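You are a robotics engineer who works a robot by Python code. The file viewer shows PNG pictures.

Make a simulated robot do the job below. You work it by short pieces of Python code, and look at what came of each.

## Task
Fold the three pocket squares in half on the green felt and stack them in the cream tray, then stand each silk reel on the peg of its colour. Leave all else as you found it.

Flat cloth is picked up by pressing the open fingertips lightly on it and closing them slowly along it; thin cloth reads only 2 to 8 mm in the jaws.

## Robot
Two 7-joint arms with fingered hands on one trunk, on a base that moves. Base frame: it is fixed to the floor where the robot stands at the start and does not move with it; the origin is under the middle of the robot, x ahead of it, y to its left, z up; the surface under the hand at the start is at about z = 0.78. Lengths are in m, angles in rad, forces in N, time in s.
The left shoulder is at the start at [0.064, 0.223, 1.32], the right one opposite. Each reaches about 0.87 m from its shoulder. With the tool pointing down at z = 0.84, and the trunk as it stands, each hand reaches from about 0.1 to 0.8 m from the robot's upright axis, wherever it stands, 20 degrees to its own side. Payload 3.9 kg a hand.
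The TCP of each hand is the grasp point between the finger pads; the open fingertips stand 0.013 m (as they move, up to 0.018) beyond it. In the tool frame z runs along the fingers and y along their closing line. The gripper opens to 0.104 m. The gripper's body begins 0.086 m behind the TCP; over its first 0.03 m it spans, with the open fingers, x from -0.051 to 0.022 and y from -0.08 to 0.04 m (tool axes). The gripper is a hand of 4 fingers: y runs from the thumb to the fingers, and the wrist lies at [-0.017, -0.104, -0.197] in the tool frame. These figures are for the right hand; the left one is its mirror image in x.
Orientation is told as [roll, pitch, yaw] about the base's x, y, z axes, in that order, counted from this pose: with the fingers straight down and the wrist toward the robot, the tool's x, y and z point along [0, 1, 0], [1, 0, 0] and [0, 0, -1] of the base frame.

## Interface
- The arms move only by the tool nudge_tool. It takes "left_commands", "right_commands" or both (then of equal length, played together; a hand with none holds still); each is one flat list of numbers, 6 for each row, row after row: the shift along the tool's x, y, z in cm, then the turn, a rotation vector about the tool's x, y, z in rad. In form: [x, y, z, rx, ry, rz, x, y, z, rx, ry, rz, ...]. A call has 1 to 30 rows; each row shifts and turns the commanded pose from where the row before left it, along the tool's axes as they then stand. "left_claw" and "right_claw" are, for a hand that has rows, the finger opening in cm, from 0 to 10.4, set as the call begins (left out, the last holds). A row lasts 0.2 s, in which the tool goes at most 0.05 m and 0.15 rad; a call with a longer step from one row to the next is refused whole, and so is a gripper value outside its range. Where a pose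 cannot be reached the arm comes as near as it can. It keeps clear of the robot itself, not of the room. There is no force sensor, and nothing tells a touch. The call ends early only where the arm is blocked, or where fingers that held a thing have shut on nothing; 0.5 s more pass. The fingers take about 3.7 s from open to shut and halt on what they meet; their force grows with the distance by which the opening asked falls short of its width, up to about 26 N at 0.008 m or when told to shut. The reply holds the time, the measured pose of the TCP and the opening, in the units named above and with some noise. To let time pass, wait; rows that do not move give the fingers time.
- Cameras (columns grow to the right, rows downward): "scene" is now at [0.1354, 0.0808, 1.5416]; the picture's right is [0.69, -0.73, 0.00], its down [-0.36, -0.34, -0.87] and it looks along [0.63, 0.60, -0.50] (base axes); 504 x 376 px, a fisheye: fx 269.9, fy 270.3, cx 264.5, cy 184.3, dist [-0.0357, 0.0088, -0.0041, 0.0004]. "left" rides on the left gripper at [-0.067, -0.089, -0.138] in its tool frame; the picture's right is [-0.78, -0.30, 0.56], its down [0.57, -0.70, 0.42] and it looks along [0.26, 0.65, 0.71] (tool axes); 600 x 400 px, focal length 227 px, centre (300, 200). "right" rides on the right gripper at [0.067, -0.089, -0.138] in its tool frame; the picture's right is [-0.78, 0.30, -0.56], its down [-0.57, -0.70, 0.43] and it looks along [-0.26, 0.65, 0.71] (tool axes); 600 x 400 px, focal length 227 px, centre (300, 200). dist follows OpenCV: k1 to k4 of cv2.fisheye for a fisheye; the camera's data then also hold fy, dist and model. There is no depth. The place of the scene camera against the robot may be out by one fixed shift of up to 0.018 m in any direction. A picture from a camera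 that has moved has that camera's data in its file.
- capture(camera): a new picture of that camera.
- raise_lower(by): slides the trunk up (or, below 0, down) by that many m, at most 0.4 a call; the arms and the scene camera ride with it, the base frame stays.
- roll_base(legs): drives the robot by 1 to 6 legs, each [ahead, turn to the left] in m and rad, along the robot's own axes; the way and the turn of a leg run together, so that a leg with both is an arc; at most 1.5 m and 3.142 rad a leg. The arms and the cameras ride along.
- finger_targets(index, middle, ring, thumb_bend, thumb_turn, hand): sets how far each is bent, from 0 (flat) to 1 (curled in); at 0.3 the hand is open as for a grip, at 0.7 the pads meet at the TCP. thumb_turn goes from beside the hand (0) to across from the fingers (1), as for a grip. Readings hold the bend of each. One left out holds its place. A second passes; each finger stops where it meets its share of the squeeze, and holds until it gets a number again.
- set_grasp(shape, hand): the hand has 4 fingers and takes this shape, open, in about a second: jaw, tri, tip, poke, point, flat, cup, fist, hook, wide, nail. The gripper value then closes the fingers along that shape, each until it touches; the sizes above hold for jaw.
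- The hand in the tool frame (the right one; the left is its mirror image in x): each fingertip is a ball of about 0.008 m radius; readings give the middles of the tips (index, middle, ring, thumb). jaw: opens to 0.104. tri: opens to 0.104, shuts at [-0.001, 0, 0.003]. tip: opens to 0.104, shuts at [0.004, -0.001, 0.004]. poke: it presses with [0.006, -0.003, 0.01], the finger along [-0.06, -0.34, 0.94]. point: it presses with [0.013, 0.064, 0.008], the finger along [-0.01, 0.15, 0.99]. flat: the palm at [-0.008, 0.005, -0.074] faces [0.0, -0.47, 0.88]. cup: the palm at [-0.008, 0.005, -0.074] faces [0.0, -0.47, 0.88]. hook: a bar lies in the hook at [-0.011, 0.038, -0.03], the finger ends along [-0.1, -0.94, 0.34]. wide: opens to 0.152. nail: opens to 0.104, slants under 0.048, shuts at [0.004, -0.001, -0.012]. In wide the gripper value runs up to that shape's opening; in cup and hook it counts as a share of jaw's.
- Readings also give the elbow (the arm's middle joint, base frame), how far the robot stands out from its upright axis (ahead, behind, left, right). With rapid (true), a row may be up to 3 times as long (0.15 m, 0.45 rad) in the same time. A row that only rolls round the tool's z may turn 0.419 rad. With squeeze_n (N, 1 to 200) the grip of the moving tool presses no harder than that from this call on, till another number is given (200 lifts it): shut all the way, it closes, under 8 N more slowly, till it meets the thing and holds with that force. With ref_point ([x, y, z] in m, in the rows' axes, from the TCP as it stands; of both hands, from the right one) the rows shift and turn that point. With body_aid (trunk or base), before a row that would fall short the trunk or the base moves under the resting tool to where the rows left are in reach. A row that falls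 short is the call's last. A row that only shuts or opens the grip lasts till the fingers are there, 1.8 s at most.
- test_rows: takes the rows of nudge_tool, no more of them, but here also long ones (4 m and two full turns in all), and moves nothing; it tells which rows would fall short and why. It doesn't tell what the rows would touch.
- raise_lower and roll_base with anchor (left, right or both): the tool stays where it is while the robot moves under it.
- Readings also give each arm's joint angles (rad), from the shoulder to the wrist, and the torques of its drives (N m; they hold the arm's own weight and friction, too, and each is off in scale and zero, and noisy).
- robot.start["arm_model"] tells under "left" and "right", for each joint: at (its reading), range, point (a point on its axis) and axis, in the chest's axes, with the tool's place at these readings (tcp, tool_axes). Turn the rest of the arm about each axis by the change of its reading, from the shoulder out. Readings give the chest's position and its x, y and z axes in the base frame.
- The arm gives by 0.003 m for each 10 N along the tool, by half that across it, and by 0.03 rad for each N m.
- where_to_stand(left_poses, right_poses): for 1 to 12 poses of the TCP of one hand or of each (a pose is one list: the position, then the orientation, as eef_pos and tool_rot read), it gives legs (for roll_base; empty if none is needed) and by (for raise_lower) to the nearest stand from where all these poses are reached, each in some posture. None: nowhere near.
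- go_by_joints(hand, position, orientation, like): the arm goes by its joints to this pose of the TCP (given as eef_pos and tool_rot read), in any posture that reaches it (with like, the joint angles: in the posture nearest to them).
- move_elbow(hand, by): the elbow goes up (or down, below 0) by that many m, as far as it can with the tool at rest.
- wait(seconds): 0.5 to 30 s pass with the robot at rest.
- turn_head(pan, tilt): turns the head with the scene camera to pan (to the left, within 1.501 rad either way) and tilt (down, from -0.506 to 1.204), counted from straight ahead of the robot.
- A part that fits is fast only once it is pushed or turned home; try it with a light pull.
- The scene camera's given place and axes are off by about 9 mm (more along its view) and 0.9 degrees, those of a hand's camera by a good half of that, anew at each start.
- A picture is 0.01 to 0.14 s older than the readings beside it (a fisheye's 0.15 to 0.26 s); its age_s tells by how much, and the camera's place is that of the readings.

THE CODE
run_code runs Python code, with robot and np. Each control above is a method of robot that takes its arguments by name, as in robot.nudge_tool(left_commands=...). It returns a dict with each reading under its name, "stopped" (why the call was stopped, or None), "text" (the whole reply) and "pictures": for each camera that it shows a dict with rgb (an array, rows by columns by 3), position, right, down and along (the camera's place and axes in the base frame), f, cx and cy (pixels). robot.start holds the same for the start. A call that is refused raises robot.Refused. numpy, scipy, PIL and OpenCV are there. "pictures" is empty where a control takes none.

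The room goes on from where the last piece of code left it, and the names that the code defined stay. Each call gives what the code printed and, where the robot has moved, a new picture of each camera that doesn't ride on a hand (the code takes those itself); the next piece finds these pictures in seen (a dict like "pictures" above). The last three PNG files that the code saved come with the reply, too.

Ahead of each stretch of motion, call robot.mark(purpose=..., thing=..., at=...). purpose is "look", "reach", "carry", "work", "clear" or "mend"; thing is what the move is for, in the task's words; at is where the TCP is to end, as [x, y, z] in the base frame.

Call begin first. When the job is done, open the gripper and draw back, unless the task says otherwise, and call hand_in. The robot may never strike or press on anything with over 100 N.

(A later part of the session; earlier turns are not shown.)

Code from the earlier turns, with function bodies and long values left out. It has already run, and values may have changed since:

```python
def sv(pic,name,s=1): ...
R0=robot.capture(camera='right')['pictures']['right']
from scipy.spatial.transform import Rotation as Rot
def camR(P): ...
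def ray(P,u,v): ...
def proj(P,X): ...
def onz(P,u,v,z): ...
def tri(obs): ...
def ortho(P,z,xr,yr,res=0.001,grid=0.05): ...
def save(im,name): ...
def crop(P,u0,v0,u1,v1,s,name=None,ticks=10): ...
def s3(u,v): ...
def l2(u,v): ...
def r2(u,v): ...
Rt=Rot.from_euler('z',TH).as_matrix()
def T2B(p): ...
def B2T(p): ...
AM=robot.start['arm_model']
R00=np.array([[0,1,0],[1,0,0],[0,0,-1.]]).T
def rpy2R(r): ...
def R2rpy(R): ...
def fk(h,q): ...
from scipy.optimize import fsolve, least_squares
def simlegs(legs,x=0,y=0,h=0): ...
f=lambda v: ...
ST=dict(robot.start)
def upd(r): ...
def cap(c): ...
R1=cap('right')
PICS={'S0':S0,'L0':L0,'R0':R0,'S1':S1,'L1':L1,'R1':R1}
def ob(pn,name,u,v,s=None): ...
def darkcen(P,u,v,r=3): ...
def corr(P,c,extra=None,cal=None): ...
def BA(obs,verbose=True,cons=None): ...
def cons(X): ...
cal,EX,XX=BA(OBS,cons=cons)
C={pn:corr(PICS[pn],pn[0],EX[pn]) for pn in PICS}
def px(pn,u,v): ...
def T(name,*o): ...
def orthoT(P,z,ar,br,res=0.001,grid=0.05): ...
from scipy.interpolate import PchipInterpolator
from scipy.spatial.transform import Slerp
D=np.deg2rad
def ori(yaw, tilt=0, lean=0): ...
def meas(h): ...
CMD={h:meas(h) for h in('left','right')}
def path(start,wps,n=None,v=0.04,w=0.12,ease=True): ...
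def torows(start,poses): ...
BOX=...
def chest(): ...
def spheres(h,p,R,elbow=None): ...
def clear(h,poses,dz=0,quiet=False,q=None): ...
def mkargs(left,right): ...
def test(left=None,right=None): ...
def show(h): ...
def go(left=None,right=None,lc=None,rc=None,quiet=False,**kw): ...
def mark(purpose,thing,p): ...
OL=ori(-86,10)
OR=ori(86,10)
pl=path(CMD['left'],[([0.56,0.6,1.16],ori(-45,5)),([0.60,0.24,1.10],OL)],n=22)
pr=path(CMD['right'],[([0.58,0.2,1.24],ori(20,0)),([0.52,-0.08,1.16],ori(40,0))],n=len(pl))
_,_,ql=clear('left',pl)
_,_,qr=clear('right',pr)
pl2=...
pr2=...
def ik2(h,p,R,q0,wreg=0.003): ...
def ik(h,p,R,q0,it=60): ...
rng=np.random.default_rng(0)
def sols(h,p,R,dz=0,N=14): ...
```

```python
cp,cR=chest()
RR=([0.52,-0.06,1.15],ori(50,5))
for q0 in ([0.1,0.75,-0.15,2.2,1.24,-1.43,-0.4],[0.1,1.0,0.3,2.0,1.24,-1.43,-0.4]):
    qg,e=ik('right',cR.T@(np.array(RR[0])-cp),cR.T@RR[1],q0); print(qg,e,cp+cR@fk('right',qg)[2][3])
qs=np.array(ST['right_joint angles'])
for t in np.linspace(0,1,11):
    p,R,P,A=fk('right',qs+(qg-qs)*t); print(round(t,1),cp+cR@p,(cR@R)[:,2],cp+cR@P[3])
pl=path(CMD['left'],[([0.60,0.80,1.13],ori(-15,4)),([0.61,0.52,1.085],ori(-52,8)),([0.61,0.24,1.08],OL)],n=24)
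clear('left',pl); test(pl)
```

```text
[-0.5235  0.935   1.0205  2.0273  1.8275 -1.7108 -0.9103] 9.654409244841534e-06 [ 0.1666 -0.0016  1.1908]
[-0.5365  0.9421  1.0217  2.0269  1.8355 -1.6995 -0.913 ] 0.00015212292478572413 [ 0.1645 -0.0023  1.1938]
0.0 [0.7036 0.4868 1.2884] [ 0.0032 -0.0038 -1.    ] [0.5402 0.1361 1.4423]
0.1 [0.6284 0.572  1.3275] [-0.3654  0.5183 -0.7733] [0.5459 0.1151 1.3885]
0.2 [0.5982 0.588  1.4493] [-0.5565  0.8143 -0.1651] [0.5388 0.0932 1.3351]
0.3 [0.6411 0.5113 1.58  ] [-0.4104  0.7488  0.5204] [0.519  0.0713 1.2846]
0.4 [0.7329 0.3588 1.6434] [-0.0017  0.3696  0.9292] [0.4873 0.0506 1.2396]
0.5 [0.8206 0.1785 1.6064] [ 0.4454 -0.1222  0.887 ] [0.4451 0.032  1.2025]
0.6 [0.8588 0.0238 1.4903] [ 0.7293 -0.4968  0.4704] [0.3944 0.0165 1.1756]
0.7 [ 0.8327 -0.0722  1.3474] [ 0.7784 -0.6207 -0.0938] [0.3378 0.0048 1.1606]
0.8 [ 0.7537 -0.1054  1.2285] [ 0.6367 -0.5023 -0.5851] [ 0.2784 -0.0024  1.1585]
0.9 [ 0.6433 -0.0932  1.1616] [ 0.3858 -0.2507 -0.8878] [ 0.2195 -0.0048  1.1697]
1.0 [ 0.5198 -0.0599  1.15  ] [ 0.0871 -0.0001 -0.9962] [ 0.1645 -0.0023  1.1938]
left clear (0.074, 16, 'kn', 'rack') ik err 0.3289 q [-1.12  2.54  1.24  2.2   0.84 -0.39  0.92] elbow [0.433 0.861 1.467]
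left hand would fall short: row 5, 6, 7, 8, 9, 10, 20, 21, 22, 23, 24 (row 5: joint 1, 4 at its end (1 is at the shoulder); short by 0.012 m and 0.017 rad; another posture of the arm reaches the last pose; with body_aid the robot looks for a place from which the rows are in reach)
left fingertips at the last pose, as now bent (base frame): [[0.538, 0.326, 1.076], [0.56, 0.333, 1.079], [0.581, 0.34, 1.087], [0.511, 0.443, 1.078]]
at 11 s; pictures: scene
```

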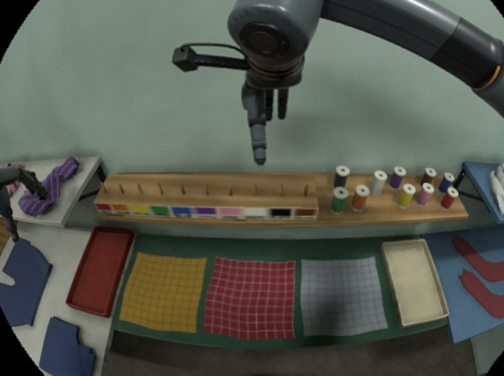

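```python
pl=path(CMD['left'],[([0.57,0.80,1.10],ori(-45,2)),([0.605,0.52,1.02],ori(-78,5)),([0.61,0.26,1.04],OL)],n=24)
clear('left',pl); test(pl)
q=np.array(ST['left_joint angles'])
for p,R in pl[::2]:
    q,e=ik('left',cR.T@(p-cp),cR.T@R,q); print(p,q.round(2),round(e,3),(cp+cR@fk('left',q)[2][3]).round(2))
for yaw,til,z in [(0,0,1.15),(20,5,1.15),(50,5,1.15),(50,25,1.15),(86,10,1.15),(86,10,1.05)]:
  for mid in ([0.62,0.2,1.24],[0.62,0.25,1.12]):
    pr=path(CMD['right'],[(mid,ori(yaw/2,til/2)),([0.52,-0.08,z],ori(yaw,til))],n=24)
    print(yaw,til,z,mid,robot.test_rows(**mkargs(None,pr))['text'].split('\n')[0][:230])
```

```text
left clear (0.058, 16, 'kn', 'rack') ik err 0.3314 q [-1.12  2.54  1.12  2.19  0.56 -0.33  1.12] elbow [0.433 0.863 1.464]
left hand would fall short: row 16, 17, 18, 19, 20, 21, 22, 23, 24 (row 16: joint 1, 2 at its end (1 is at the shoulder); short by 0.018 m and 0.035 rad; another posture of the arm reaches the last pose; with body_aid the robot looks for a place from which the rows are in reach)
left fingertips at the last pose, as now bent (base frame): [[0.533, 0.345, 1.035], [0.555, 0.352, 1.038], [0.576, 0.359, 1.046], [0.506, 0.462, 1.038]]
[0.5687 0.9419 1.2166] [-0.39  0.97  0.94  2.34  1.35 -1.64  0.17] 0.0 [0.19 0.93 1.19]
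[0.5688 0.9138 1.1822] [-0.44  0.92  0.88  2.39  1.4  -1.56  0.  ] 0.0 [0.18 0.92 1.18]
[0.5691 0.8741 1.1464] [-0.48  0.89  0.78  2.44  1.44 -1.48 -0.17] 0.0 [0.17 0.92 1.17]
[0.5696 0.8279 1.1151] [-0.5   0.89  0.66  2.48  1.47 -1.41 -0.32] 0.0 [0.17 0.92 1.17]
[0.5714 0.7755 1.0883] [-0.79  1.3   0.65  2.48  1.64 -0.97 -0.4 ] 0.008 [0.17 0.96 1.29]
[0.5801 0.7098 1.061 ] [-0.99  1.72  0.67  2.48  1.64 -0.57 -0.33] 0.016 [0.24 0.97 1.38]
[0.5923 0.6353 1.0371] [-0.88  2.21  0.46  2.48  1.37 -0.19  0.04] 0.001 [0.35 0.93 1.45]
[0.6024 0.5587 1.0223] [-1.12  2.51  0.63  2.31  0.55 -0.03  0.84] 0.002 [0.43 0.88 1.45]
[0.6061 0.4855 1.02  ] [-1.12  2.54  0.8   2.27  0.56 -0.08  0.9 ] 0.086 [0.43 0.87 1.46]
[0.6081 0.4124 1.0215] [-1.12  2.54  0.91  2.23  0.45 -0.15  1.09] 0.17 [0.43 0.87 1.46]
[0.6095 0.3385 1.0269] [-1.12  2.54  1.01  2.21  0.47 -0.24  1.13] 0.25 [0.43 0.86 1.46]
[0.61   0.2731 1.0372] [-1.12  2.54  1.11  2.19  0.54 -0.31  1.12] 0.318 [0.43 0.86 1.46]
0 0 1.15 [0.62, 0.2, 1.24] right hand would fall short: row 17, 18, 19, 20, 21, 22, 23, 24 (row 17: joint 2, 7 at its end (1 is at the shoulder); short by 0.011 m and 0.0 rad; another posture of the arm reaches the last pose; with body_aid the robot looks f
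0 0 1.15 [0.62, 0.25, 1.12] right hand would fall short: row 18, 19, 20, 21, 22, 23, 24 (row 18: joint 2, 7 at its end (1 is at the shoulder); short by 0.012 m and 0.017 rad; another posture of the arm reaches the last pose; with body_aid the robot looks for
20 5 1.15 [0.62, 0.2, 1.24] right hand would fall short: row 14, 15, 16, 17, 18, 19, 20, 21, 22, 23, 24 (row 14: joint 7 at its end (1 is at the shoulder); short by 0.006 m and 0.0 rad; another posture of the arm reaches the last pose; with body_aid the robo
20 5 1.15 [0.62, 0.25, 1.12] right hand would fall short: row 16, 17, 18, 19, 20, 21, 22, 23, 24 (row 16: joint 7 at its end (1 is at the shoulder); short by 0.028 m and 0.017 rad; another posture of the arm reaches the last pose; with body_aid the robot look
50 5 1.15 [0.62, 0.2, 1.24] right hand would fall short: row 12, 13, 14, 15, 16, 17, 18, 19, 20, 21, 22, 23, 24 (row 12: joint 7 at its end (1 is at the shoulder); short by 0.008 m and 0.017 rad; another posture of the arm reaches the last pose; with body_ai
50 5 1.15 [0.62, 0.25, 1.12] right hand would fall short: row 13, 14, 15, 16, 17, 18, 19, 20, 21, 22, 23, 24 (row 13: joint 7 at its end (1 is at the shoulder); short by 0.019 m and 0.035 rad; another posture of the arm reaches the last pose; with body_aid th
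50 25 1.15 [0.62, 0.2, 1.24] right hand would fall short: row 12, 13, 14, 15, 16, 17, 18, 19, 20, 21, 22, 23, 24 (row 12: joint 7 at its end (1 is at the shoulder); short by 0.011 m and 0.017 rad; another posture of the arm reaches the last pose; with body_ai
50 25 1.15 [0.62, 0.25, 1.12] right hand would fall short: row 18, 19 (row 18: joint 2, 5 at its end (1 is at the shoulder); short by 0.031 m and 0.035 rad; another posture of the arm reaches the last pose; with body_aid the robot looks for a place from which 
86 10 1.15 [0.62, 0.2, 1.24] right hand would fall short: row 10, 11, 12, 13, 14, 15, 16, 17, 18, 19, 20, 21, 22, 23, 24 (row 10: joint 7 at its end (1 is at the shoulder); short by 0.028 m and 0.07 rad; another posture of the arm reaches the last pose; with 
86 10 1.15 [0.62, 0.25, 1.12] right hand would fall short: row 11, 12, 13, 14, 15, 16, 17, 18, 19, 20, 21, 22, 23, 24 (row 11: joint 7 at its end (1 is at the shoulder); short by 0.025 m and 0.07 rad; another posture of the arm reaches the last pose; with body
86 10 1.05 [0.62, 0.2, 1.24] right hand would fall short: row 9, 10, 11, 12, 13, 14, 15, 16, 17, 18, 19, 20, 21, 22, 23, 24 (row 9: joint 7 at its end (1 is at the shoulder); short by 0.017 m and 0.052 rad; another posture of the arm reaches the last pose; wi
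86 10 1.05 [0.62, 0.25, 1.12] right hand would fall short: row 11, 12, 13, 14, 15, 16, 17, 18, 19, 20, 21, 22, 23, 24 (row 11: joint 7 at its end (1 is at the shoulder); short by 0.029 m and 0.087 rad; another posture of the arm reaches the last pose; with bod
at 11 s; pictures: scene
```

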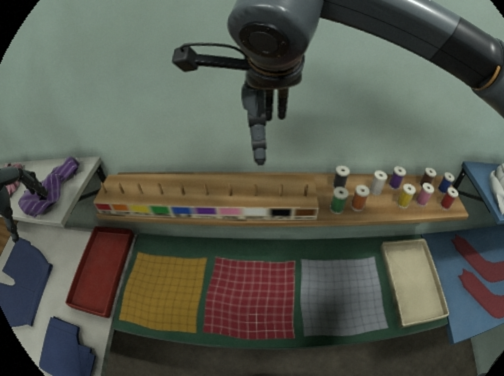

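```python
def jsim(h,qs,qg,dz=0,pr=True):
    cp,cR=chest(); cp=cp+[0,0,dz]; ps=[];worst=(9,)
    for t in np.linspace(0,1,21):
        p,R,P,A=fk(h,qs+(qg-qs)*t); p=cp+cR@p;R=cR@R;el=cp+cR@P[3]; ps.append(p)
        for c,r,n in spheres(h,p,R,el)+[(p+R@[0,.06,0],.025,'tip'),(p+R@[0,-.06,0],.012,'tip')]:
            for bn,(lo,hi) in BOX.items():
                d=np.linalg.norm(np.maximum(0,np.maximum(np.array(lo)-c,c-np.array(hi))))-r
                if d<worst[0]: worst=(round(float(d),3),round(t,2),n,bn)
    ps=np.array(ps); u=ps[-1]-ps[0]; tt=np.clip((ps-ps[0])@u/(u@u),0,1)
    print(h,'dev %.3f'%np.linalg.norm(ps-ps[0]-tt[:,None]*u,axis=1).max(),'amax %.3f zmin %.3f'%(ps[:,0].max(),ps[:,2].min()),worst)
    if pr: print(ps[::2])
LP=([0.60,0.24,1.08],OL)
qgl,e=ik('left',cR.T@(np.array(LP[0])-cp),cR.T@LP[1],[0.9,0.05,-1.1,1.5,0.85,-1.0,-0.1]); print(qgl,e,cp+cR@fk('left',qgl)[2][3])
jsim('left',np.array(ST['left_joint angles']),qgl)
for tgt in ([0.55,0.10,1.28],[0.58,0.15,1.30],[0.55,0.0,1.28]):
  for yaw in (0,-30,-60):
    pr=path(CMD['right'],[(tgt,ori(yaw,0))])
    print(tgt,yaw,robot.test_rows(**mkargs(None,pr))['text'].split('\n')[0][:130])
```

```text
[ 0.9294  0.1716 -1.0905  1.9109  0.7406 -1.2965  0.09  ] 0.00019023975532090728 [0.5196 0.6714 1.1568]
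left dev 0.160 amax 0.738 zmin 1.080 (-0.02, np.float64(0.5), 'tip', 'rack')
[[0.5683 0.9461 1.2239]
 [0.6091 0.9113 1.1849]
 [0.6506 0.8598 1.1526]
 [0.6885 0.793  1.1289]
 [0.718  0.7135 1.1144]
 [0.735  0.6254 1.1081]
 [0.7364 0.5338 1.1072]
 [0.7211 0.4443 1.1079]
 [0.6904 0.3624 1.106 ]
 [0.6481 0.2931 1.0976]
 [0.5999 0.2401 1.0799]]
[0.55, 0.1, 1.28] 0 every row is in reach
[0.55, 0.1, 1.28] -30 every row is in reach
[0.55, 0.1, 1.28] -60 every row is in reach
[0.58, 0.15, 1.3] 0 every row is in reach
[0.58, 0.15, 1.3] -30 every row is in reach
[0.58, 0.15, 1.3] -60 every row is in reach
[0.55, 0.0, 1.28] 0 right hand would fall short: row 13, 14, 15 (row 13: joint 2, 7 at its end (1 is at the shoulder); short by 0.034 m and 0.0 rad; a
[0.55, 0.0, 1.28] -30 right hand would fall short: row 14, 15 (row 14: joint 2 at its end (1 is at the shoulder); short by 0.011 m and 0.017 rad; anothe
[0.55, 0.0, 1.28] -60 every row is in reach
at 11 s; pictures: scene
```

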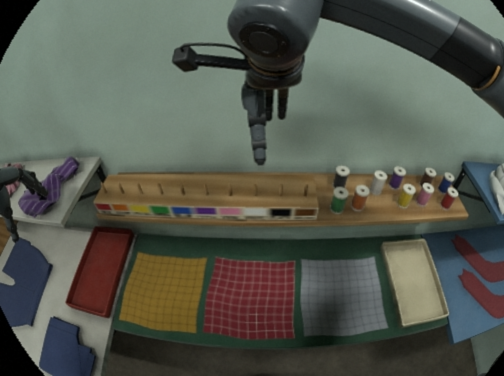

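```python
pl=path(CMD['left'],[([0.55,0.88,1.02],ori(-25,2)),([0.59,0.62,0.90],ori(-68,6)),([0.64,0.27,0.88],OL)],n=25)
clear('left',pl); test(pl)
q=np.array(ST['left_joint angles'])
for p,R in pl[::3]:
    q,e=ik('left',cR.T@(p-cp),cR.T@R,q); print(p,q.round(2),round(e,3),(cp+cR@fk('left',q)[2][3]).round(2))
for tgt,yaw in (([0.52,0.12,1.30],0),([0.50,0.3,1.30],0),([0.50,0.3,1.25],30)):
    pr=path(CMD['right'],[(tgt,ori(yaw,0))]); _,_,qm=clear('right',pr); print(robot.test_rows(**mkargs(None,pr))['text'].split('\n')[0][:130])
    for RR in (([0.48,-0.15,1.22],ori(50,5)),([0.48,-0.1,1.15],ori(86,10))):
        qg,e=ik('right',cR.T@(np.array(RR[0])-cp),cR.T@RR[1],[0.1,0.75,-0.15,2.2,1.24,-1.43,-0.4]); print(qg,e); jsim('right',qm,qg,pr=False)
```

```text
left clear (0.029, 4, 'kn', 'wshelf') ik err 0.0001 q [ 0.38 -0.04 -0.94  1.51  0.43 -1.07 -0.52] elbow [0.39  0.643 1.057]
every row is in reach
left fingertips at the last pose, as now bent (base frame): [[0.559, 0.363, 0.875], [0.581, 0.369, 0.878], [0.603, 0.377, 0.886], [0.532, 0.48, 0.878]]
[0.5664 0.9456 1.2086] [-0.4   0.95  0.93  2.35  1.32 -1.64  0.16] 0.0 [0.19 0.93 1.18]
[0.5538 0.9214 1.0992] [-0.5   0.68  0.74  2.4   1.2  -1.48 -0.19] 0.0 [0.15 0.88 1.13]
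[0.5501 0.8749 1.0138] [-0.58  0.58  0.52  2.39  1.14 -1.33 -0.48] 0.0 [0.13 0.85 1.12]
[0.5611 0.7902 0.9532] [-0.55  0.57  0.22  2.37  1.04 -1.23 -0.67] 0.0 [0.14 0.84 1.11]
[0.5809 0.6764 0.9105] [-0.39  0.58 -0.16  2.32  0.87 -1.18 -0.72] 0.0 [0.18 0.84 1.09]
[0.5976 0.5684 0.8948] [-0.19  0.5  -0.47  2.22  0.69 -1.18 -0.69] 0.0 [0.24 0.81 1.06]
[0.6132 0.4608 0.8862] [ 0.    0.33 -0.71  2.04  0.51 -1.18 -0.61] 0.0 [0.29 0.76 1.04]
[0.6289 0.3498 0.8811] [ 0.2   0.11 -0.86  1.77  0.42 -1.14 -0.56] 0.0 [0.35 0.69 1.04]
[0.64 0.27 0.88] [ 0.37 -0.05 -0.93  1.5   0.42 -1.08 -0.53] 0.0 [0.39 0.64 1.06]
right clear (0.126, 0, 'kn', 'wall') ik err 0.0292 q [ 2.22  2.54 -1.62  2.37 -1.38  1.51 -2.91] elbow [ 0.166 -0.014  1.333]
right hand would fall short: row 12, 13 (row 12: joint 2 at its end (1 is at the shoulder); short by 0.012 m and 0.0 rad; another 
[-0.696   1.1887  1.2305  1.6497  2.0319 -1.8071 -1.0919] 3.0299565586772318e-05
right dev 0.475 amax 0.810 zmin 1.220 (-0.01, np.float64(0.65), 'tip', 'wall')
[-0.7756  1.2062  1.0467  1.7556  2.1376 -1.8353 -1.6612] 2.839747550340526e-05
right dev 0.433 amax 0.845 zmin 1.150 (-0.025, np.float64(0.6), 'tip', 'wall')
right clear (0.13, 0, 'kn', 'wall') ik err 0.0360 q [ 1.28  2.21 -0.42  2.48 -1.06  1.3  -2.2 ] elbow [ 0.218 -0.006  1.463]
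every row is in reach
[-0.696   1.1887  1.2305  1.6497  2.0319 -1.8071 -1.0919] 3.0299565586772318e-05
right dev 0.480 amax 0.766 zmin 1.220 (0.034, np.float64(0.65), 'tip', 'wall')
[-0.7756  1.2062  1.0467  1.7556  2.1376 -1.8353 -1.6612] 2.839747550340526e-05
right dev 0.444 amax 0.804 zmin 1.150 (0.006, np.float64(0.6), 'tip', 'wall')
right clear (0.129, 0, 'kn', 'wall') ik err 0.0811 q [ 2.89  2.46 -2.39  2.48 -1.49  1.46 -2.79] elbow [ 0.264 -0.032  1.295]
right hand would fall short: row 9 (row 9: joint 4 at its end (1 is at the shoulder); short by 0.008 m and 0.017 rad; the last pos
[-0.696   1.1887  1.2305  1.6497  2.0319 -1.8071 -1.0919] 3.0299565586772318e-05
right dev 0.492 amax 0.836 zmin 1.219 (-0.025, np.float64(0.65), 'tip', 'wall')
[-0.7756  1.2062  1.0467  1.7556  2.1376 -1.8353 -1.6612] 2.839747550340526e-05
right dev 0.444 amax 0.862 zmin 1.143 (-0.025, np.float64(0.6), 'tip', 'wall')
at 11 s; pictures: scene
```

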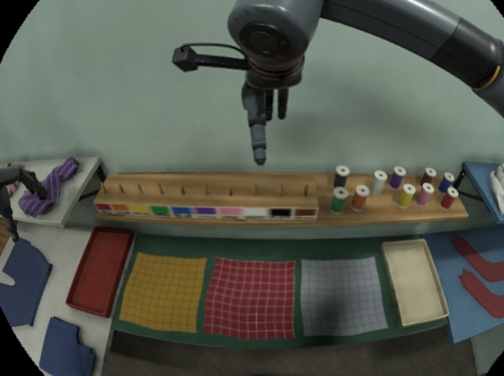

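```python
OL=ori(-87,7)
for zm in (0.90,0.94,0.97):
    pl=path(CMD['left'],[([0.54,0.88,1.04],ori(-25,2)),([0.59,0.62,zm+.01],ori(-68,6)),([0.635,0.25,max(zm,0.97)],OL)],n=26)
    clear('left',pl); print(robot.test_rows(**mkargs(pl,None))['text'].split('\n')[0][:130])
for tgt,yaw in (([0.50,-0.04,1.04],0),([0.50,-0.04,1.04],20),([0.53,-0.05,1.06],10),([0.53,-0.05,1.06],-10)):
    pr=path(CMD['right'],[([0.61,0.27,1.17],ori(yaw/2,0)),(tgt,ori(yaw,0))],n=26); _,_,qm=clear('right',pr); print(robot.test_rows(**mkargs(None,pr))['text'].split('\n')[0][:130])
```

```text
left clear (0.028, 25, 'kn', 'shelf') ik err 0.0001 q [ 0.53 -0.06 -0.92  1.63  0.53 -1.28 -0.38] elbow [0.427 0.632 1.078]
every row is in reach
left clear (0.028, 25, 'kn', 'shelf') ik err 0.0001 q [ 0.56 -0.03 -0.94  1.64  0.56 -1.26 -0.35] elbow [0.434 0.638 1.081]
every row is in reach
left clear (0.028, 25, 'kn', 'shelf') ik err 0.0046 q [ 0.55 -0.04 -0.93  1.63  0.55 -1.27 -0.36] elbow [0.433 0.637 1.08 ]
every row is in reach
right clear (0.105, 24, 'kn', 'bshelf') ik err 0.0511 q [ 0.06  2.53 -1.08  2.11 -2.27 -0.35 -1.98] elbow [0.278 0.052 1.541]
right hand would fall short: row 20, 21, 22, 23, 24, 25 (row 20: joint 2, 7 at its end (1 is at the shoulder); short by 0.01 m and
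right clear (0.098, 25, 'kn', 'bshelf') ik err 0.1142 q [-0.09  2.5  -0.97  1.99 -2.44 -0.6  -2.06] elbow [0.3   0.046 1.533]
right hand would fall short: row 17, 18, 19, 20, 21, 22, 23, 24, 25, 26 (row 17: joint 7 at its end (1 is at the shoulder); short 
right clear (0.07, 25, 'kn', 'bshelf') ik err 0.1707 q [ 1.76  2.54 -2.22  2.07 -1.53  0.63 -2.97] elbow [0.139 0.    1.368]
right hand would fall short: row 18, 19, 20, 21, 22, 23, 24, 25, 26 (row 18: joint 7 at its end (1 is at the shoulder); short by 0
right clear (0.081, 25, 'kn', 'bshelf') ik err 0.0516 q [ 1.45  2.54 -2.05  2.12 -1.56  0.44 -2.97] elbow [0.135 0.013 1.414]
right hand would fall short: row 23, 24, 25 (row 23: joint 2, 7 at its end (1 is at the shoulder); short by 0.019 m and 0.0 rad; a
at 11 s; pictures: scene
```

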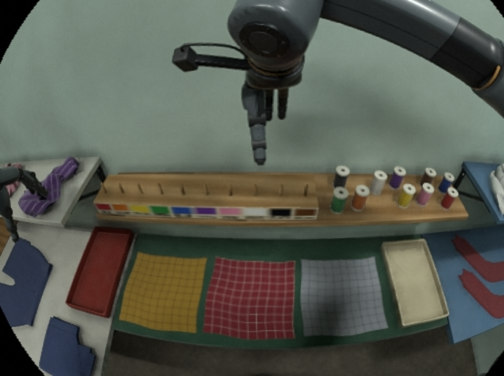

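```python
CAMT={'right':(np.array([0.067,-0.089,-0.138]),np.array([[-0.78,0.30,-0.56],[-0.57,-0.70,0.43],[-0.26,0.65,0.71]])),'left':(np.array([-0.067,-0.089,-0.138]),np.array([[-0.78,-0.30,0.56],[0.57,-0.70,0.42],[0.26,0.65,0.71]]))}
def vcam(h,p,R):
    o,A=CAMT[h]; return dict(position=np.array(p)+R@o,right=R@A[0],down=R@A[1],along=R@A[2],f=227.4,cx=300,cy=200)
for tgt,o in (([0.53,0.0,1.03],(-15,0,0)),([0.53,0.0,1.03],(-15,15,0)),([0.53,0.0,1.03],(-10,20,-15)),([0.53,-0.02,1.03],(-25,0,-25)),([0.53,-0.02,1.03],(-25,20,-25)),([0.5,0.02,1.0],(-10,0,0)),([0.53,-0.03,1.03],(-30,0,0))):
    pr=path(CMD['right'],[([0.60,0.28,1.14],ori(*(np.array(o)/2))),(tgt,ori(*o))],n=26)
    print(tgt,o,robot.test_rows(**mkargs(None,pr))['text'].split('\n')[0][:100], proj(vcam('right',np.array(tgt)-[0,0,.13],ori(*o)),[[.656,.14,.78],[.656,.37,.78],[.53,.37,.78]]).round().tolist())
```

```text
[0.53, 0.0, 1.03] (-15, 0, 0) every row is in reach [[157.0, 142.0], [-170.0, -2.0], [-514.0, 88.0]]
[0.53, 0.0, 1.03] (-15, 15, 0) right hand would fall short: row 12, 13, 14, 15, 16, 17, 18, 19, 20, 21, 22, 23, 24, 25 (row 12: joi [[142.0, 177.0], [-193.0, 53.0], [-715.0, 126.0]]
[0.53, 0.0, 1.03] (-10, 20, -15) right hand would fall short: row 10, 11, 12, 13, 14, 15, 16, 17, 18, 19, 20, 21 (row 10: joint 4 at  [[180.0, 209.0], [-12.0, 151.0], [-206.0, 213.0]]
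[0.53, -0.02, 1.03] (-25, 0, -25) right hand would fall short: row 23, 24, 25 (row 23: joint 2, 7 at its end (1 is at the shoulder); s [[167.0, 185.0], [-39.0, 179.0], [-127.0, 290.0]]
[0.53, -0.02, 1.03] (-25, 20, -25) right hand would fall short: row 10, 11, 12, 13, 14, 15, 16, 17, 18 (row 10: joint 4 at its end (1 i [[169.0, 228.0], [-32.0, 228.0], [-182.0, 342.0]]
[0.5, 0.02, 1.0] (-10, 0, 0) right hand would fall short: row 26 (row 26: joint 1, 7 at its end (1 is at the shoulder); short by  [[203.0, 119.0], [-50.0, -30.0], [-294.0, 12.0]]
[0.53, -0.03, 1.03] (-30, 0, 0) right hand would fall short: row 13, 14, 15 (row 13: joint 4 at its end (1 is at the shoulder); shor [[72.0, 148.0], [-700.0, -5.0], [-2020.0, 366.0]]
at 11 s; pictures: scene
```

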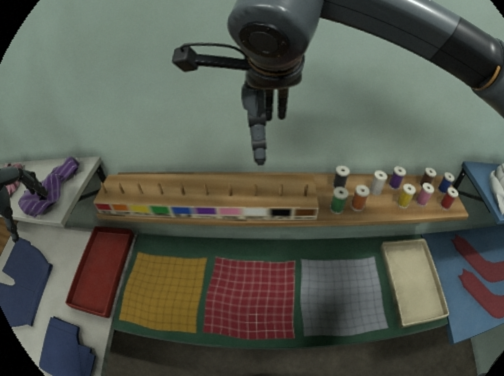

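```python
import time
pr=path(CMD['right'],[([0.56,0.22,1.29],ori(0,0))])
print(robot.test_rows(**mkargs(None,pr))['text'].split('\n')[0][:130])
RR=([0.47,-0.14,1.22],ori(55,5))
qg,e=ik('right',cR.T@(np.array(RR[0])-cp),cR.T@RR[1],[0.1,0.75,-0.15,2.2,1.24,-1.43,-0.4]); print(qg,e)
RR=([0.50,-0.08,1.18],ori(55,5))
qg,e=ik('right',cR.T@(np.array(RR[0])-cp),cR.T@RR[1],[0.1,0.75,-0.15,2.2,1.24,-1.43,-0.4]); print(qg,e)
```

```text
every row is in reach
[-0.7521  1.1892  1.2535  1.6723  2.0867 -1.8282 -1.1567] 3.307486320979522e-05
[-0.6095  1.0384  1.1189  1.9307  1.968  -1.7633 -1.0121] 0.00015445010290039425
at 11 s; pictures: scene
```

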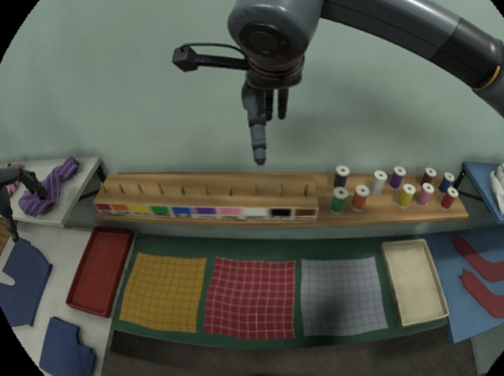

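```python
RR=([0.42,-0.13,1.20],ori(30,0))
qg,e=ik('right',cR.T@(np.array(RR[0])-cp),cR.T@RR[1],[-0.3,0.95,0.9,2.2,1.3,-1.7,0.]); print(qg,e)
mark('reach','pocket squares (right hand to its ready place)',RR[0])
go(right=pr)
try:
    r=upd(robot.go_by_joints(hand='right',position=[float(x) for x in T2B(RR[0])],orientation=[float(x) for x in R2rpy(Rt@RR[1])],like=[float(x) for x in qg]))
    print(r['text']); CMD['right']=meas('right')
except robot.Refused as ex: print('refused',ex)
```

```text
[-0.778   0.9149  1.3579  1.9518  1.8864 -1.7741 -0.7633] 5.324241196655343e-05
right t 13.9 pos [0.5599 0.2206 1.2902] err [-0.0001  0.0006  0.0002] rot [-0.002  0.004  0.002] w 0.1036 tq [4.19, 1.11, 5.15, -5.86, 0.59, -0.5, -0.13]
refused it found no way there; nothing moved
at 14 s; pictures: scene
```

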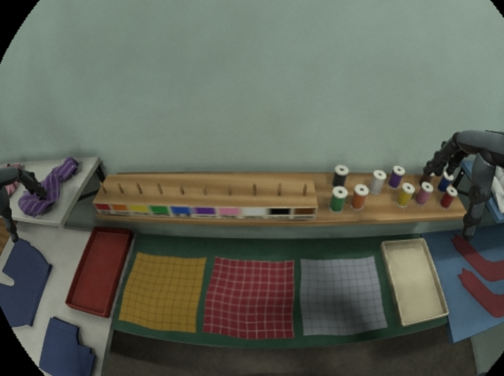

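```python
print(ST['right_joint angles'],ST['right_elbow'],ST['chest position'])
def chk(stand,zc,poses,q0=[0.5,0.2,-0.6,1.7,0.8,-1.3,-0.5]):
    cp=np.array([stand[0],stand[1],zc]); cR=Rot.from_euler('z',stand[2]).as_matrix(); lo,hi=np.array(AM['left']['range']).T
    for n,p,R in poses:
        q,e=ik2('left',cR.T@(np.array(p)-cp),cR.T@R,np.array(q0),0.0005); P=fk('left',q)[2]
        print('%-10s'%n,'e %.4f'%e,q.round(2),'margin %.2f'%np.minimum(q-lo,hi-q).min(),'sw %.3f'%np.linalg.norm(P[5]-P[1]),'elbow',(cp+cR@P[3]).round(2))
clothP=[('tray',[.672,-.045,.81],OL),('trayhi',[.66,0.0,.93],ori(-87,10)),('grey',[.656,.155,.795],OL),('red apex',[.656,.52,.89],OL),('yel R',[.656,.70,.795],OL),('yel apex',[.656,.80,.89],ori(-80,18)),('yel L',[.656,.905,.81],ori(-80,18))]
reelP=[('blue',[.805,-.009,1.105],ori(-70,20)),('brown',[.822,.05,1.105],ori(-70,20)),('black',[.817,.305,1.105],ori(-70,20)),('p brown',[.745,.398,1.19],ori(-40,10)),('p pink',[.745,.554,1.19],ori(-40,10)),('p red',[.745,.866,1.15],ori(-40,10))]
for st in ((0.22,0.305,0),(0.23,0.32,0)):
    print(st); chk(st,1.14,clothP); chk(st,1.32,reelP);  chk(st,1.42,reelP)
```

```text
[1.539, 2.323, -1.021, 2.454, -1.237, 1.183, -2.522] [0.186, 0.04, 1.436] [0.0764, 0.4976, 1.3187]
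(0.22, 0.305, 0)
tray       e 0.0000 [ 1.34 -0.16 -1.4   1.1   1.14 -0.76  0.02] margin 0.24 sw 0.599 elbow [0.55 0.39 1.06]
trayhi     e 0.0000 [ 1.09 -0.11 -0.97  1.5   0.78 -1.28 -0.05] margin 0.29 sw 0.534 elbow [0.54 0.42 1.01]
grey       e 0.0000 [ 0.46  0.11 -0.87  1.83  0.6  -1.33 -0.41] margin 0.51 sw 0.461 elbow [0.44 0.53 0.89]
red apex   e 0.0000 [ 0.08  0.8   0.02  2.3   1.43 -1.61 -0.82] margin 0.22 sw 0.369 elbow [0.34 0.73 0.94]
yel R      e 0.0000 [-0.09  0.87  0.21  1.86  1.54 -1.61 -1.4 ] margin 0.39 sw 0.475 elbow [0.3  0.75 0.96]
yel apex   e 0.0000 [-0.18  1.    0.54  1.77  1.74 -1.62 -1.5 ] margin 0.38 sw 0.491 elbow [0.27 0.78 1.  ]
yel L      e 0.0000 [ 0.01  1.09  0.34  1.2   1.75 -1.62 -1.92] margin 0.38 sw 0.588 elbow [0.32 0.79 1.02]
blue       e 0.0000 [ 1.3  -0.12 -1.07  1.07  0.69 -0.93  0.12] margin 0.28 sw 0.595 elbow [0.56 0.4  1.24]
brown      e 0.0000 [ 1.06 -0.1  -0.82  1.23  0.52 -1.09 -0.11] margin 0.30 sw 0.569 elbow [0.54 0.43 1.19]
black      e 0.0000 [ 0.59  0.31 -0.47  1.91  0.68 -1.36 -0.45] margin 0.61 sw 0.448 elbow [0.48 0.58 1.1 ]
p brown    e 0.0000 [ 0.54  0.58 -0.34  2.31  0.72 -1.63  0.24] margin 0.20 sw 0.349 elbow [0.47 0.66 1.13]
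p pink     e 0.0000 [ 0.31  0.72  0.11  2.29  1.04 -1.61 -0.09] margin 0.23 sw 0.366 elbow [0.4  0.72 1.13]
p red      e 0.0000 [ 0.24  0.99  0.52  1.49  1.4  -1.61 -0.88] margin 0.39 sw 0.544 elbow [0.37 0.77 1.19]
blue       e 0.0000 [ 1.28 -0.14 -1.36  0.91  0.73 -0.66  0.25] margin 0.26 sw 0.612 elbow [0.55 0.4  1.33]
brown      e 0.0000 [ 0.96 -0.11 -0.95  1.09  0.47 -0.86 -0.09] margin 0.29 sw 0.586 elbow [0.53 0.43 1.26]
black      e 0.0000 [ 0.45  0.3  -0.55  1.8   0.61 -1.15 -0.55] margin 0.70 sw 0.469 elbow [0.45 0.59 1.18]
p brown    e 0.0000 [ 0.25  0.26 -0.34  2.24  0.38 -1.54 -0.08] margin 0.27 sw 0.355 elbow [0.39 0.59 1.15]
p pink     e 0.0000 [ 0.13  0.45  0.07  2.25  0.78 -1.54 -0.33] margin 0.27 sw 0.369 elbow [0.36 0.65 1.17]
p red      e 0.0000 [ 0.16  0.86  0.47  1.44  1.34 -1.48 -1.02] margin 0.52 sw 0.552 elbow [0.36 0.75 1.25]
(0.23, 0.32, 0)
tray       e 0.0000 [ 1.42 -0.2  -1.48  1.05  1.22 -0.7   0.07] margin 0.20 sw 0.605 elbow [0.56 0.39 1.08]
trayhi     e 0.0000 [ 1.15 -0.11 -1.02  1.47  0.82 -1.23  0.01] margin 0.29 sw 0.539 elbow [0.56 0.43 1.03]
grey       e 0.0000 [ 0.46  0.08 -0.9   1.82  0.57 -1.33 -0.38] margin 0.49 sw 0.463 elbow [0.45 0.53 0.89]
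red apex   e 0.0000 [ 0.06  0.77  0.    2.35  1.4  -1.61 -0.79] margin 0.17 sw 0.356 elbow [0.35 0.74 0.94]
yel R      e 0.0000 [-0.13  0.84  0.22  1.93  1.52 -1.61 -1.37] margin 0.39 sw 0.459 elbow [0.3  0.76 0.95]
yel apex   e 0.0000 [-0.22  0.96  0.57  1.86  1.73 -1.62 -1.47] margin 0.39 sw 0.474 elbow [0.27 0.79 0.99]
yel L      e 0.0000 [-0.07  1.05  0.41  1.32  1.73 -1.62 -1.87] margin 0.39 sw 0.572 elbow [0.31 0.8  1.  ]
blue       e 0.0000 [ 1.37 -0.12 -1.16  1.04  0.75 -0.89  0.2 ] margin 0.28 sw 0.599 elbow [0.57 0.41 1.26]
brown      e 0.0000 [ 1.09 -0.11 -0.87  1.22  0.52 -1.07 -0.05] margin 0.29 sw 0.571 elbow [0.55 0.44 1.19]
black      e 0.0000 [ 0.58  0.29 -0.5   1.92  0.64 -1.37 -0.42] margin 0.59 sw 0.442 elbow [0.49 0.59 1.1 ]
p brown    e 0.0000 [ 0.55  0.57 -0.38  2.34  0.69 -1.65  0.28] margin 0.17 sw 0.342 elbow [0.48 0.67 1.13]
p pink     e 0.0000 [ 0.3   0.71  0.09  2.33  1.01 -1.62 -0.05] margin 0.18 sw 0.353 elbow [0.41 0.73 1.12]
p red      e 0.0000 [ 0.19  0.96  0.55  1.59  1.41 -1.61 -0.83] margin 0.39 sw 0.527 elbow [0.37 0.79 1.18]
blue       e 0.0000 [ 1.37 -0.17 -1.47  0.88  0.8  -0.62  0.35] margin 0.23 sw 0.616 elbow [0.56 0.4  1.34]
brown      e 0.0000 [ 1.   -0.11 -1.02  1.08  0.49 -0.84 -0.01] margin 0.29 sw 0.588 elbow [0.54 0.44 1.27]
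black      e 0.0000 [ 0.44  0.28 -0.58  1.81  0.56 -1.15 -0.51] margin 0.68 sw 0.464 elbow [0.45 0.59 1.18]
p brown    e 0.0000 [ 0.24  0.24 -0.39  2.26  0.33 -1.55 -0.05] margin 0.25 sw 0.348 elbow [0.4  0.6  1.15]
p pink     e 0.0000 [ 0.12  0.33  0.06  2.29  0.68 -1.61 -0.36] margin 0.23 sw 0.356 elbow [0.37 0.64 1.15]
p red      e 0.0000 [ 0.12  0.81  0.51  1.54  1.3  -1.51 -0.98] margin 0.50 sw 0.535 elbow [0.36 0.76 1.24]
at 14 s; pictures: none, as the robot has not moved
```

```python
off=np.array([-0.0206,0.1575,0.18])
def longrows(h,wps): return [round(float(x),5) for x in torows(CMD[h],[(np.array(p,float),R) for p,R in wps]).ravel()]
wl=[([0.54,0.88,1.04],ori(-25,2)),([0.59,0.62,0.95],ori(-68,6)),(off+[.656,.155,.795],OL),(off+[.656,.25,.89],OL),(off+[.656,.0,.93],OL),(off+[.672,-.045,.81],OL),(off+[.656,.25,.89],OL),(off+[.656,.52,.89],OL),(off+[.656,.80,.89],ori(-80,18)),(off+[.656,.905,.81],ori(-80,18))]
for tgt,o in (([0.45,-0.12,1.15],(-45,0,0)),([0.40,-0.12,1.10],(-45,0,0)),([0.42,-0.15,1.20],(-60,0,0)),([0.45,-0.12,1.2],(-35,0,0))):
    wr=[(tgt,ori(*o))]*len(wl)
    print(robot.test_rows(left_commands=longrows('left',wl),right_commands=longrows('right',wr))['text'][:420].split('fingertips')[0])
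```

```text
right hand would fall short: row 1, 2, 3, 4, 5, 6, 7, 8, 9, 10 (row 1: joint 2, 4 at its end (1 is at the shoulder); short by 0.305 m and 0.628 rad; another posture of the arm reaches the last pose; with body_aid the robot looks for a place from which the rows are in reach)
left 
right hand would fall short: row 1, 2, 3, 4, 5, 6, 7, 8, 9, 10 (row 1: joint 2, 4 at its end (1 is at the shoulder); short by 0.375 m and 0.698 rad; another posture of the arm reaches the last pose; with body_aid the robot looks for a place from which the rows are in reach)
left 
right hand would fall short: row 1, 2, 3, 4, 5, 6, 7, 8, 9, 10 (row 1: joint 2, 4 at its end (1 is at the shoulder); short by 0.325 m and 0.838 rad; another posture of the arm reaches the last pose; with body_aid the robot looks for a place from which the rows are in reach)
left 
right hand would fall short: row 1, 2, 3, 4, 5, 6, 7, 8, 9, 10 (row 1: joint 2, 4 at its end (1 is at the shoulder); short by 0.292 m and 0.489 rad; another posture of the arm reaches the last pose; with body_aid the robot looks for a place from which the rows are in reach)
left
at 14 s; pictures: scene
```

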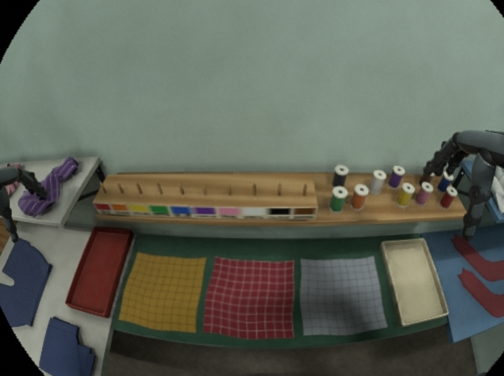

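```python
import itertools
for mid,tgt,o in itertools.product(([0.62,0.08,1.25],[0.60,0.08,1.12]),([0.52,-0.15,1.15],[0.52,-0.2,1.08]),((-30,0,0),(-60,0,0),(-20,0,-20))):
    pr=path(CMD['right'],[(mid,ori(*(np.array(o)*.6))),(tgt,ori(*o))],n=20)
    w,e,q=clear('right',pr,quiet=True)
    print(mid,tgt,o,robot.test_rows(**mkargs(None,pr))['text'].split('\n')[0][:90],round(e,3),q.round(2))
```

```text
[0.62, 0.08, 1.25] [0.52, -0.15, 1.15] (-30, 0, 0) right hand would fall short: row 18, 19, 20 (row 18: joint 2, 7 at its end (1 is at the sh 0.042 [ 1.49  2.54 -1.84  1.89 -1.41  0.73 -2.97]
[0.62, 0.08, 1.25] [0.52, -0.15, 1.15] (-60, 0, 0) every row is in reach 0.007 [ 1.13  2.54 -1.55  1.98 -1.68  0.81 -2.2 ]
[0.62, 0.08, 1.25] [0.52, -0.15, 1.15] (-20, 0, -20) right hand would fall short: row 13, 14, 15, 16, 17, 18, 19, 20 (row 13: joint 2, 7 at its 0.108 [ 2.17  2.54 -2.12  1.59 -1.37  1.22 -2.97]
[0.62, 0.08, 1.25] [0.52, -0.2, 1.08] (-30, 0, 0) right hand would fall short: row 16, 17, 18, 19 (row 16: joint 7 at its end (1 is at the s 0.052 [ 1.76  2.54 -2.17  1.7  -1.53  0.65 -2.97]
[0.62, 0.08, 1.25] [0.52, -0.2, 1.08] (-60, 0, 0) every row is in reach 0.0 [ 1.19  2.39 -1.79  1.79 -1.75  0.63 -2.2 ]
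[0.62, 0.08, 1.25] [0.52, -0.2, 1.08] (-20, 0, -20) right hand would fall short: row 11, 12, 13, 14, 15, 16, 17, 18, 19, 20 (row 11: joint 2,  0.156 [ 2.32  2.54 -2.33  1.37 -1.39  1.13 -2.97]
[0.6, 0.08, 1.12] [0.52, -0.15, 1.15] (-30, 0, 0) right hand would fall short: row 18, 19, 20 (row 18: joint 2, 7 at its end (1 is at the sh 0.042 [ 1.49  2.54 -1.84  1.89 -1.41  0.73 -2.97]
[0.6, 0.08, 1.12] [0.52, -0.15, 1.15] (-60, 0, 0) every row is in reach 0.007 [ 1.13  2.54 -1.55  1.98 -1.68  0.8  -2.2 ]
[0.6, 0.08, 1.12] [0.52, -0.15, 1.15] (-20, 0, -20) right hand would fall short: row 13, 14, 15, 16, 17, 18, 19, 20 (row 13: joint 2, 7 at its 0.108 [ 2.17  2.54 -2.12  1.59 -1.37  1.22 -2.97]
[0.6, 0.08, 1.12] [0.52, -0.2, 1.08] (-30, 0, 0) right hand would fall short: row 18, 19 (row 18: joint 2, 7 at its end (1 is at the should 0.052 [ 1.76  2.54 -2.17  1.7  -1.53  0.65 -2.97]
[0.6, 0.08, 1.12] [0.52, -0.2, 1.08] (-60, 0, 0) every row is in reach 0.003 [ 0.92  2.37 -1.62  1.79 -1.66  0.54 -2.17]
[0.6, 0.08, 1.12] [0.52, -0.2, 1.08] (-20, 0, -20) right hand would fall short: row 12, 13, 14, 15, 16, 17, 18, 19, 20 (row 12: joint 2, 7 at 0.156 [ 2.32  2.54 -2.33  1.37 -1.39  1.13 -2.97]
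at 14 s; pictures: scene
```

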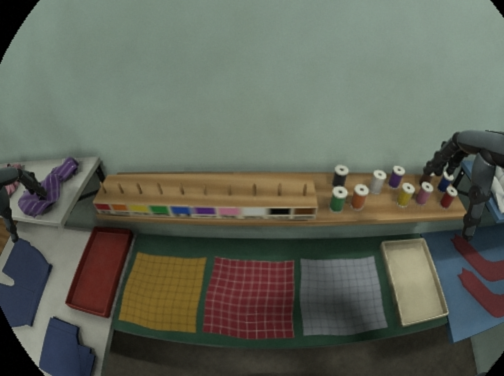

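```python
cp,cR=chest(); h0=np.arctan2(cR[1,0],cR[0,0]); print(cp,h0)
f=lambda v: simlegs([[-0.04,v[0]],[v[1],0],[0.05,-h0-v[0]]],cp[0],cp[1],h0)[:2]-[0.22,0.305]
v=fsolve(f,[1.5,-0.15]); legs=[[-0.04,float(v[0])],[float(v[1]),0.],[0.05,float(-h0-v[0])]]; print(legs)
mark('reach','pocket squares on the green felt',CMD['left'][0]+[0.02,-0.157,0])
r=upd(robot.roll_base(legs=legs))
CMD={h:meas(h) for h in('left','right')}
cp,cR=chest(); print(cp,np.arctan2(cR[1,0],cR[0,0]),CMD['left'][0],CMD['right'][0])
S2=cap('scene');L2=cap('left');R2=cap('right')
sv(S2,'s1.png',3);sv(L2,'l1.png',2);sv(R2,'r1.png',2)
```

```text
[0.1994 0.4622 1.3187] 0.006665206971197686
[[-0.04, 1.6523889768388684], [-0.1643308450718015, 0.0], [0.05, -1.659054183810066]]
[0.218  0.3064 1.3187] 0.0006746097321781242 [0.59   0.7882 1.2233] [0.5775 0.0622 1.2894]
at 23 s; pictures: scene, s1.png, l1.png, r1.png
```

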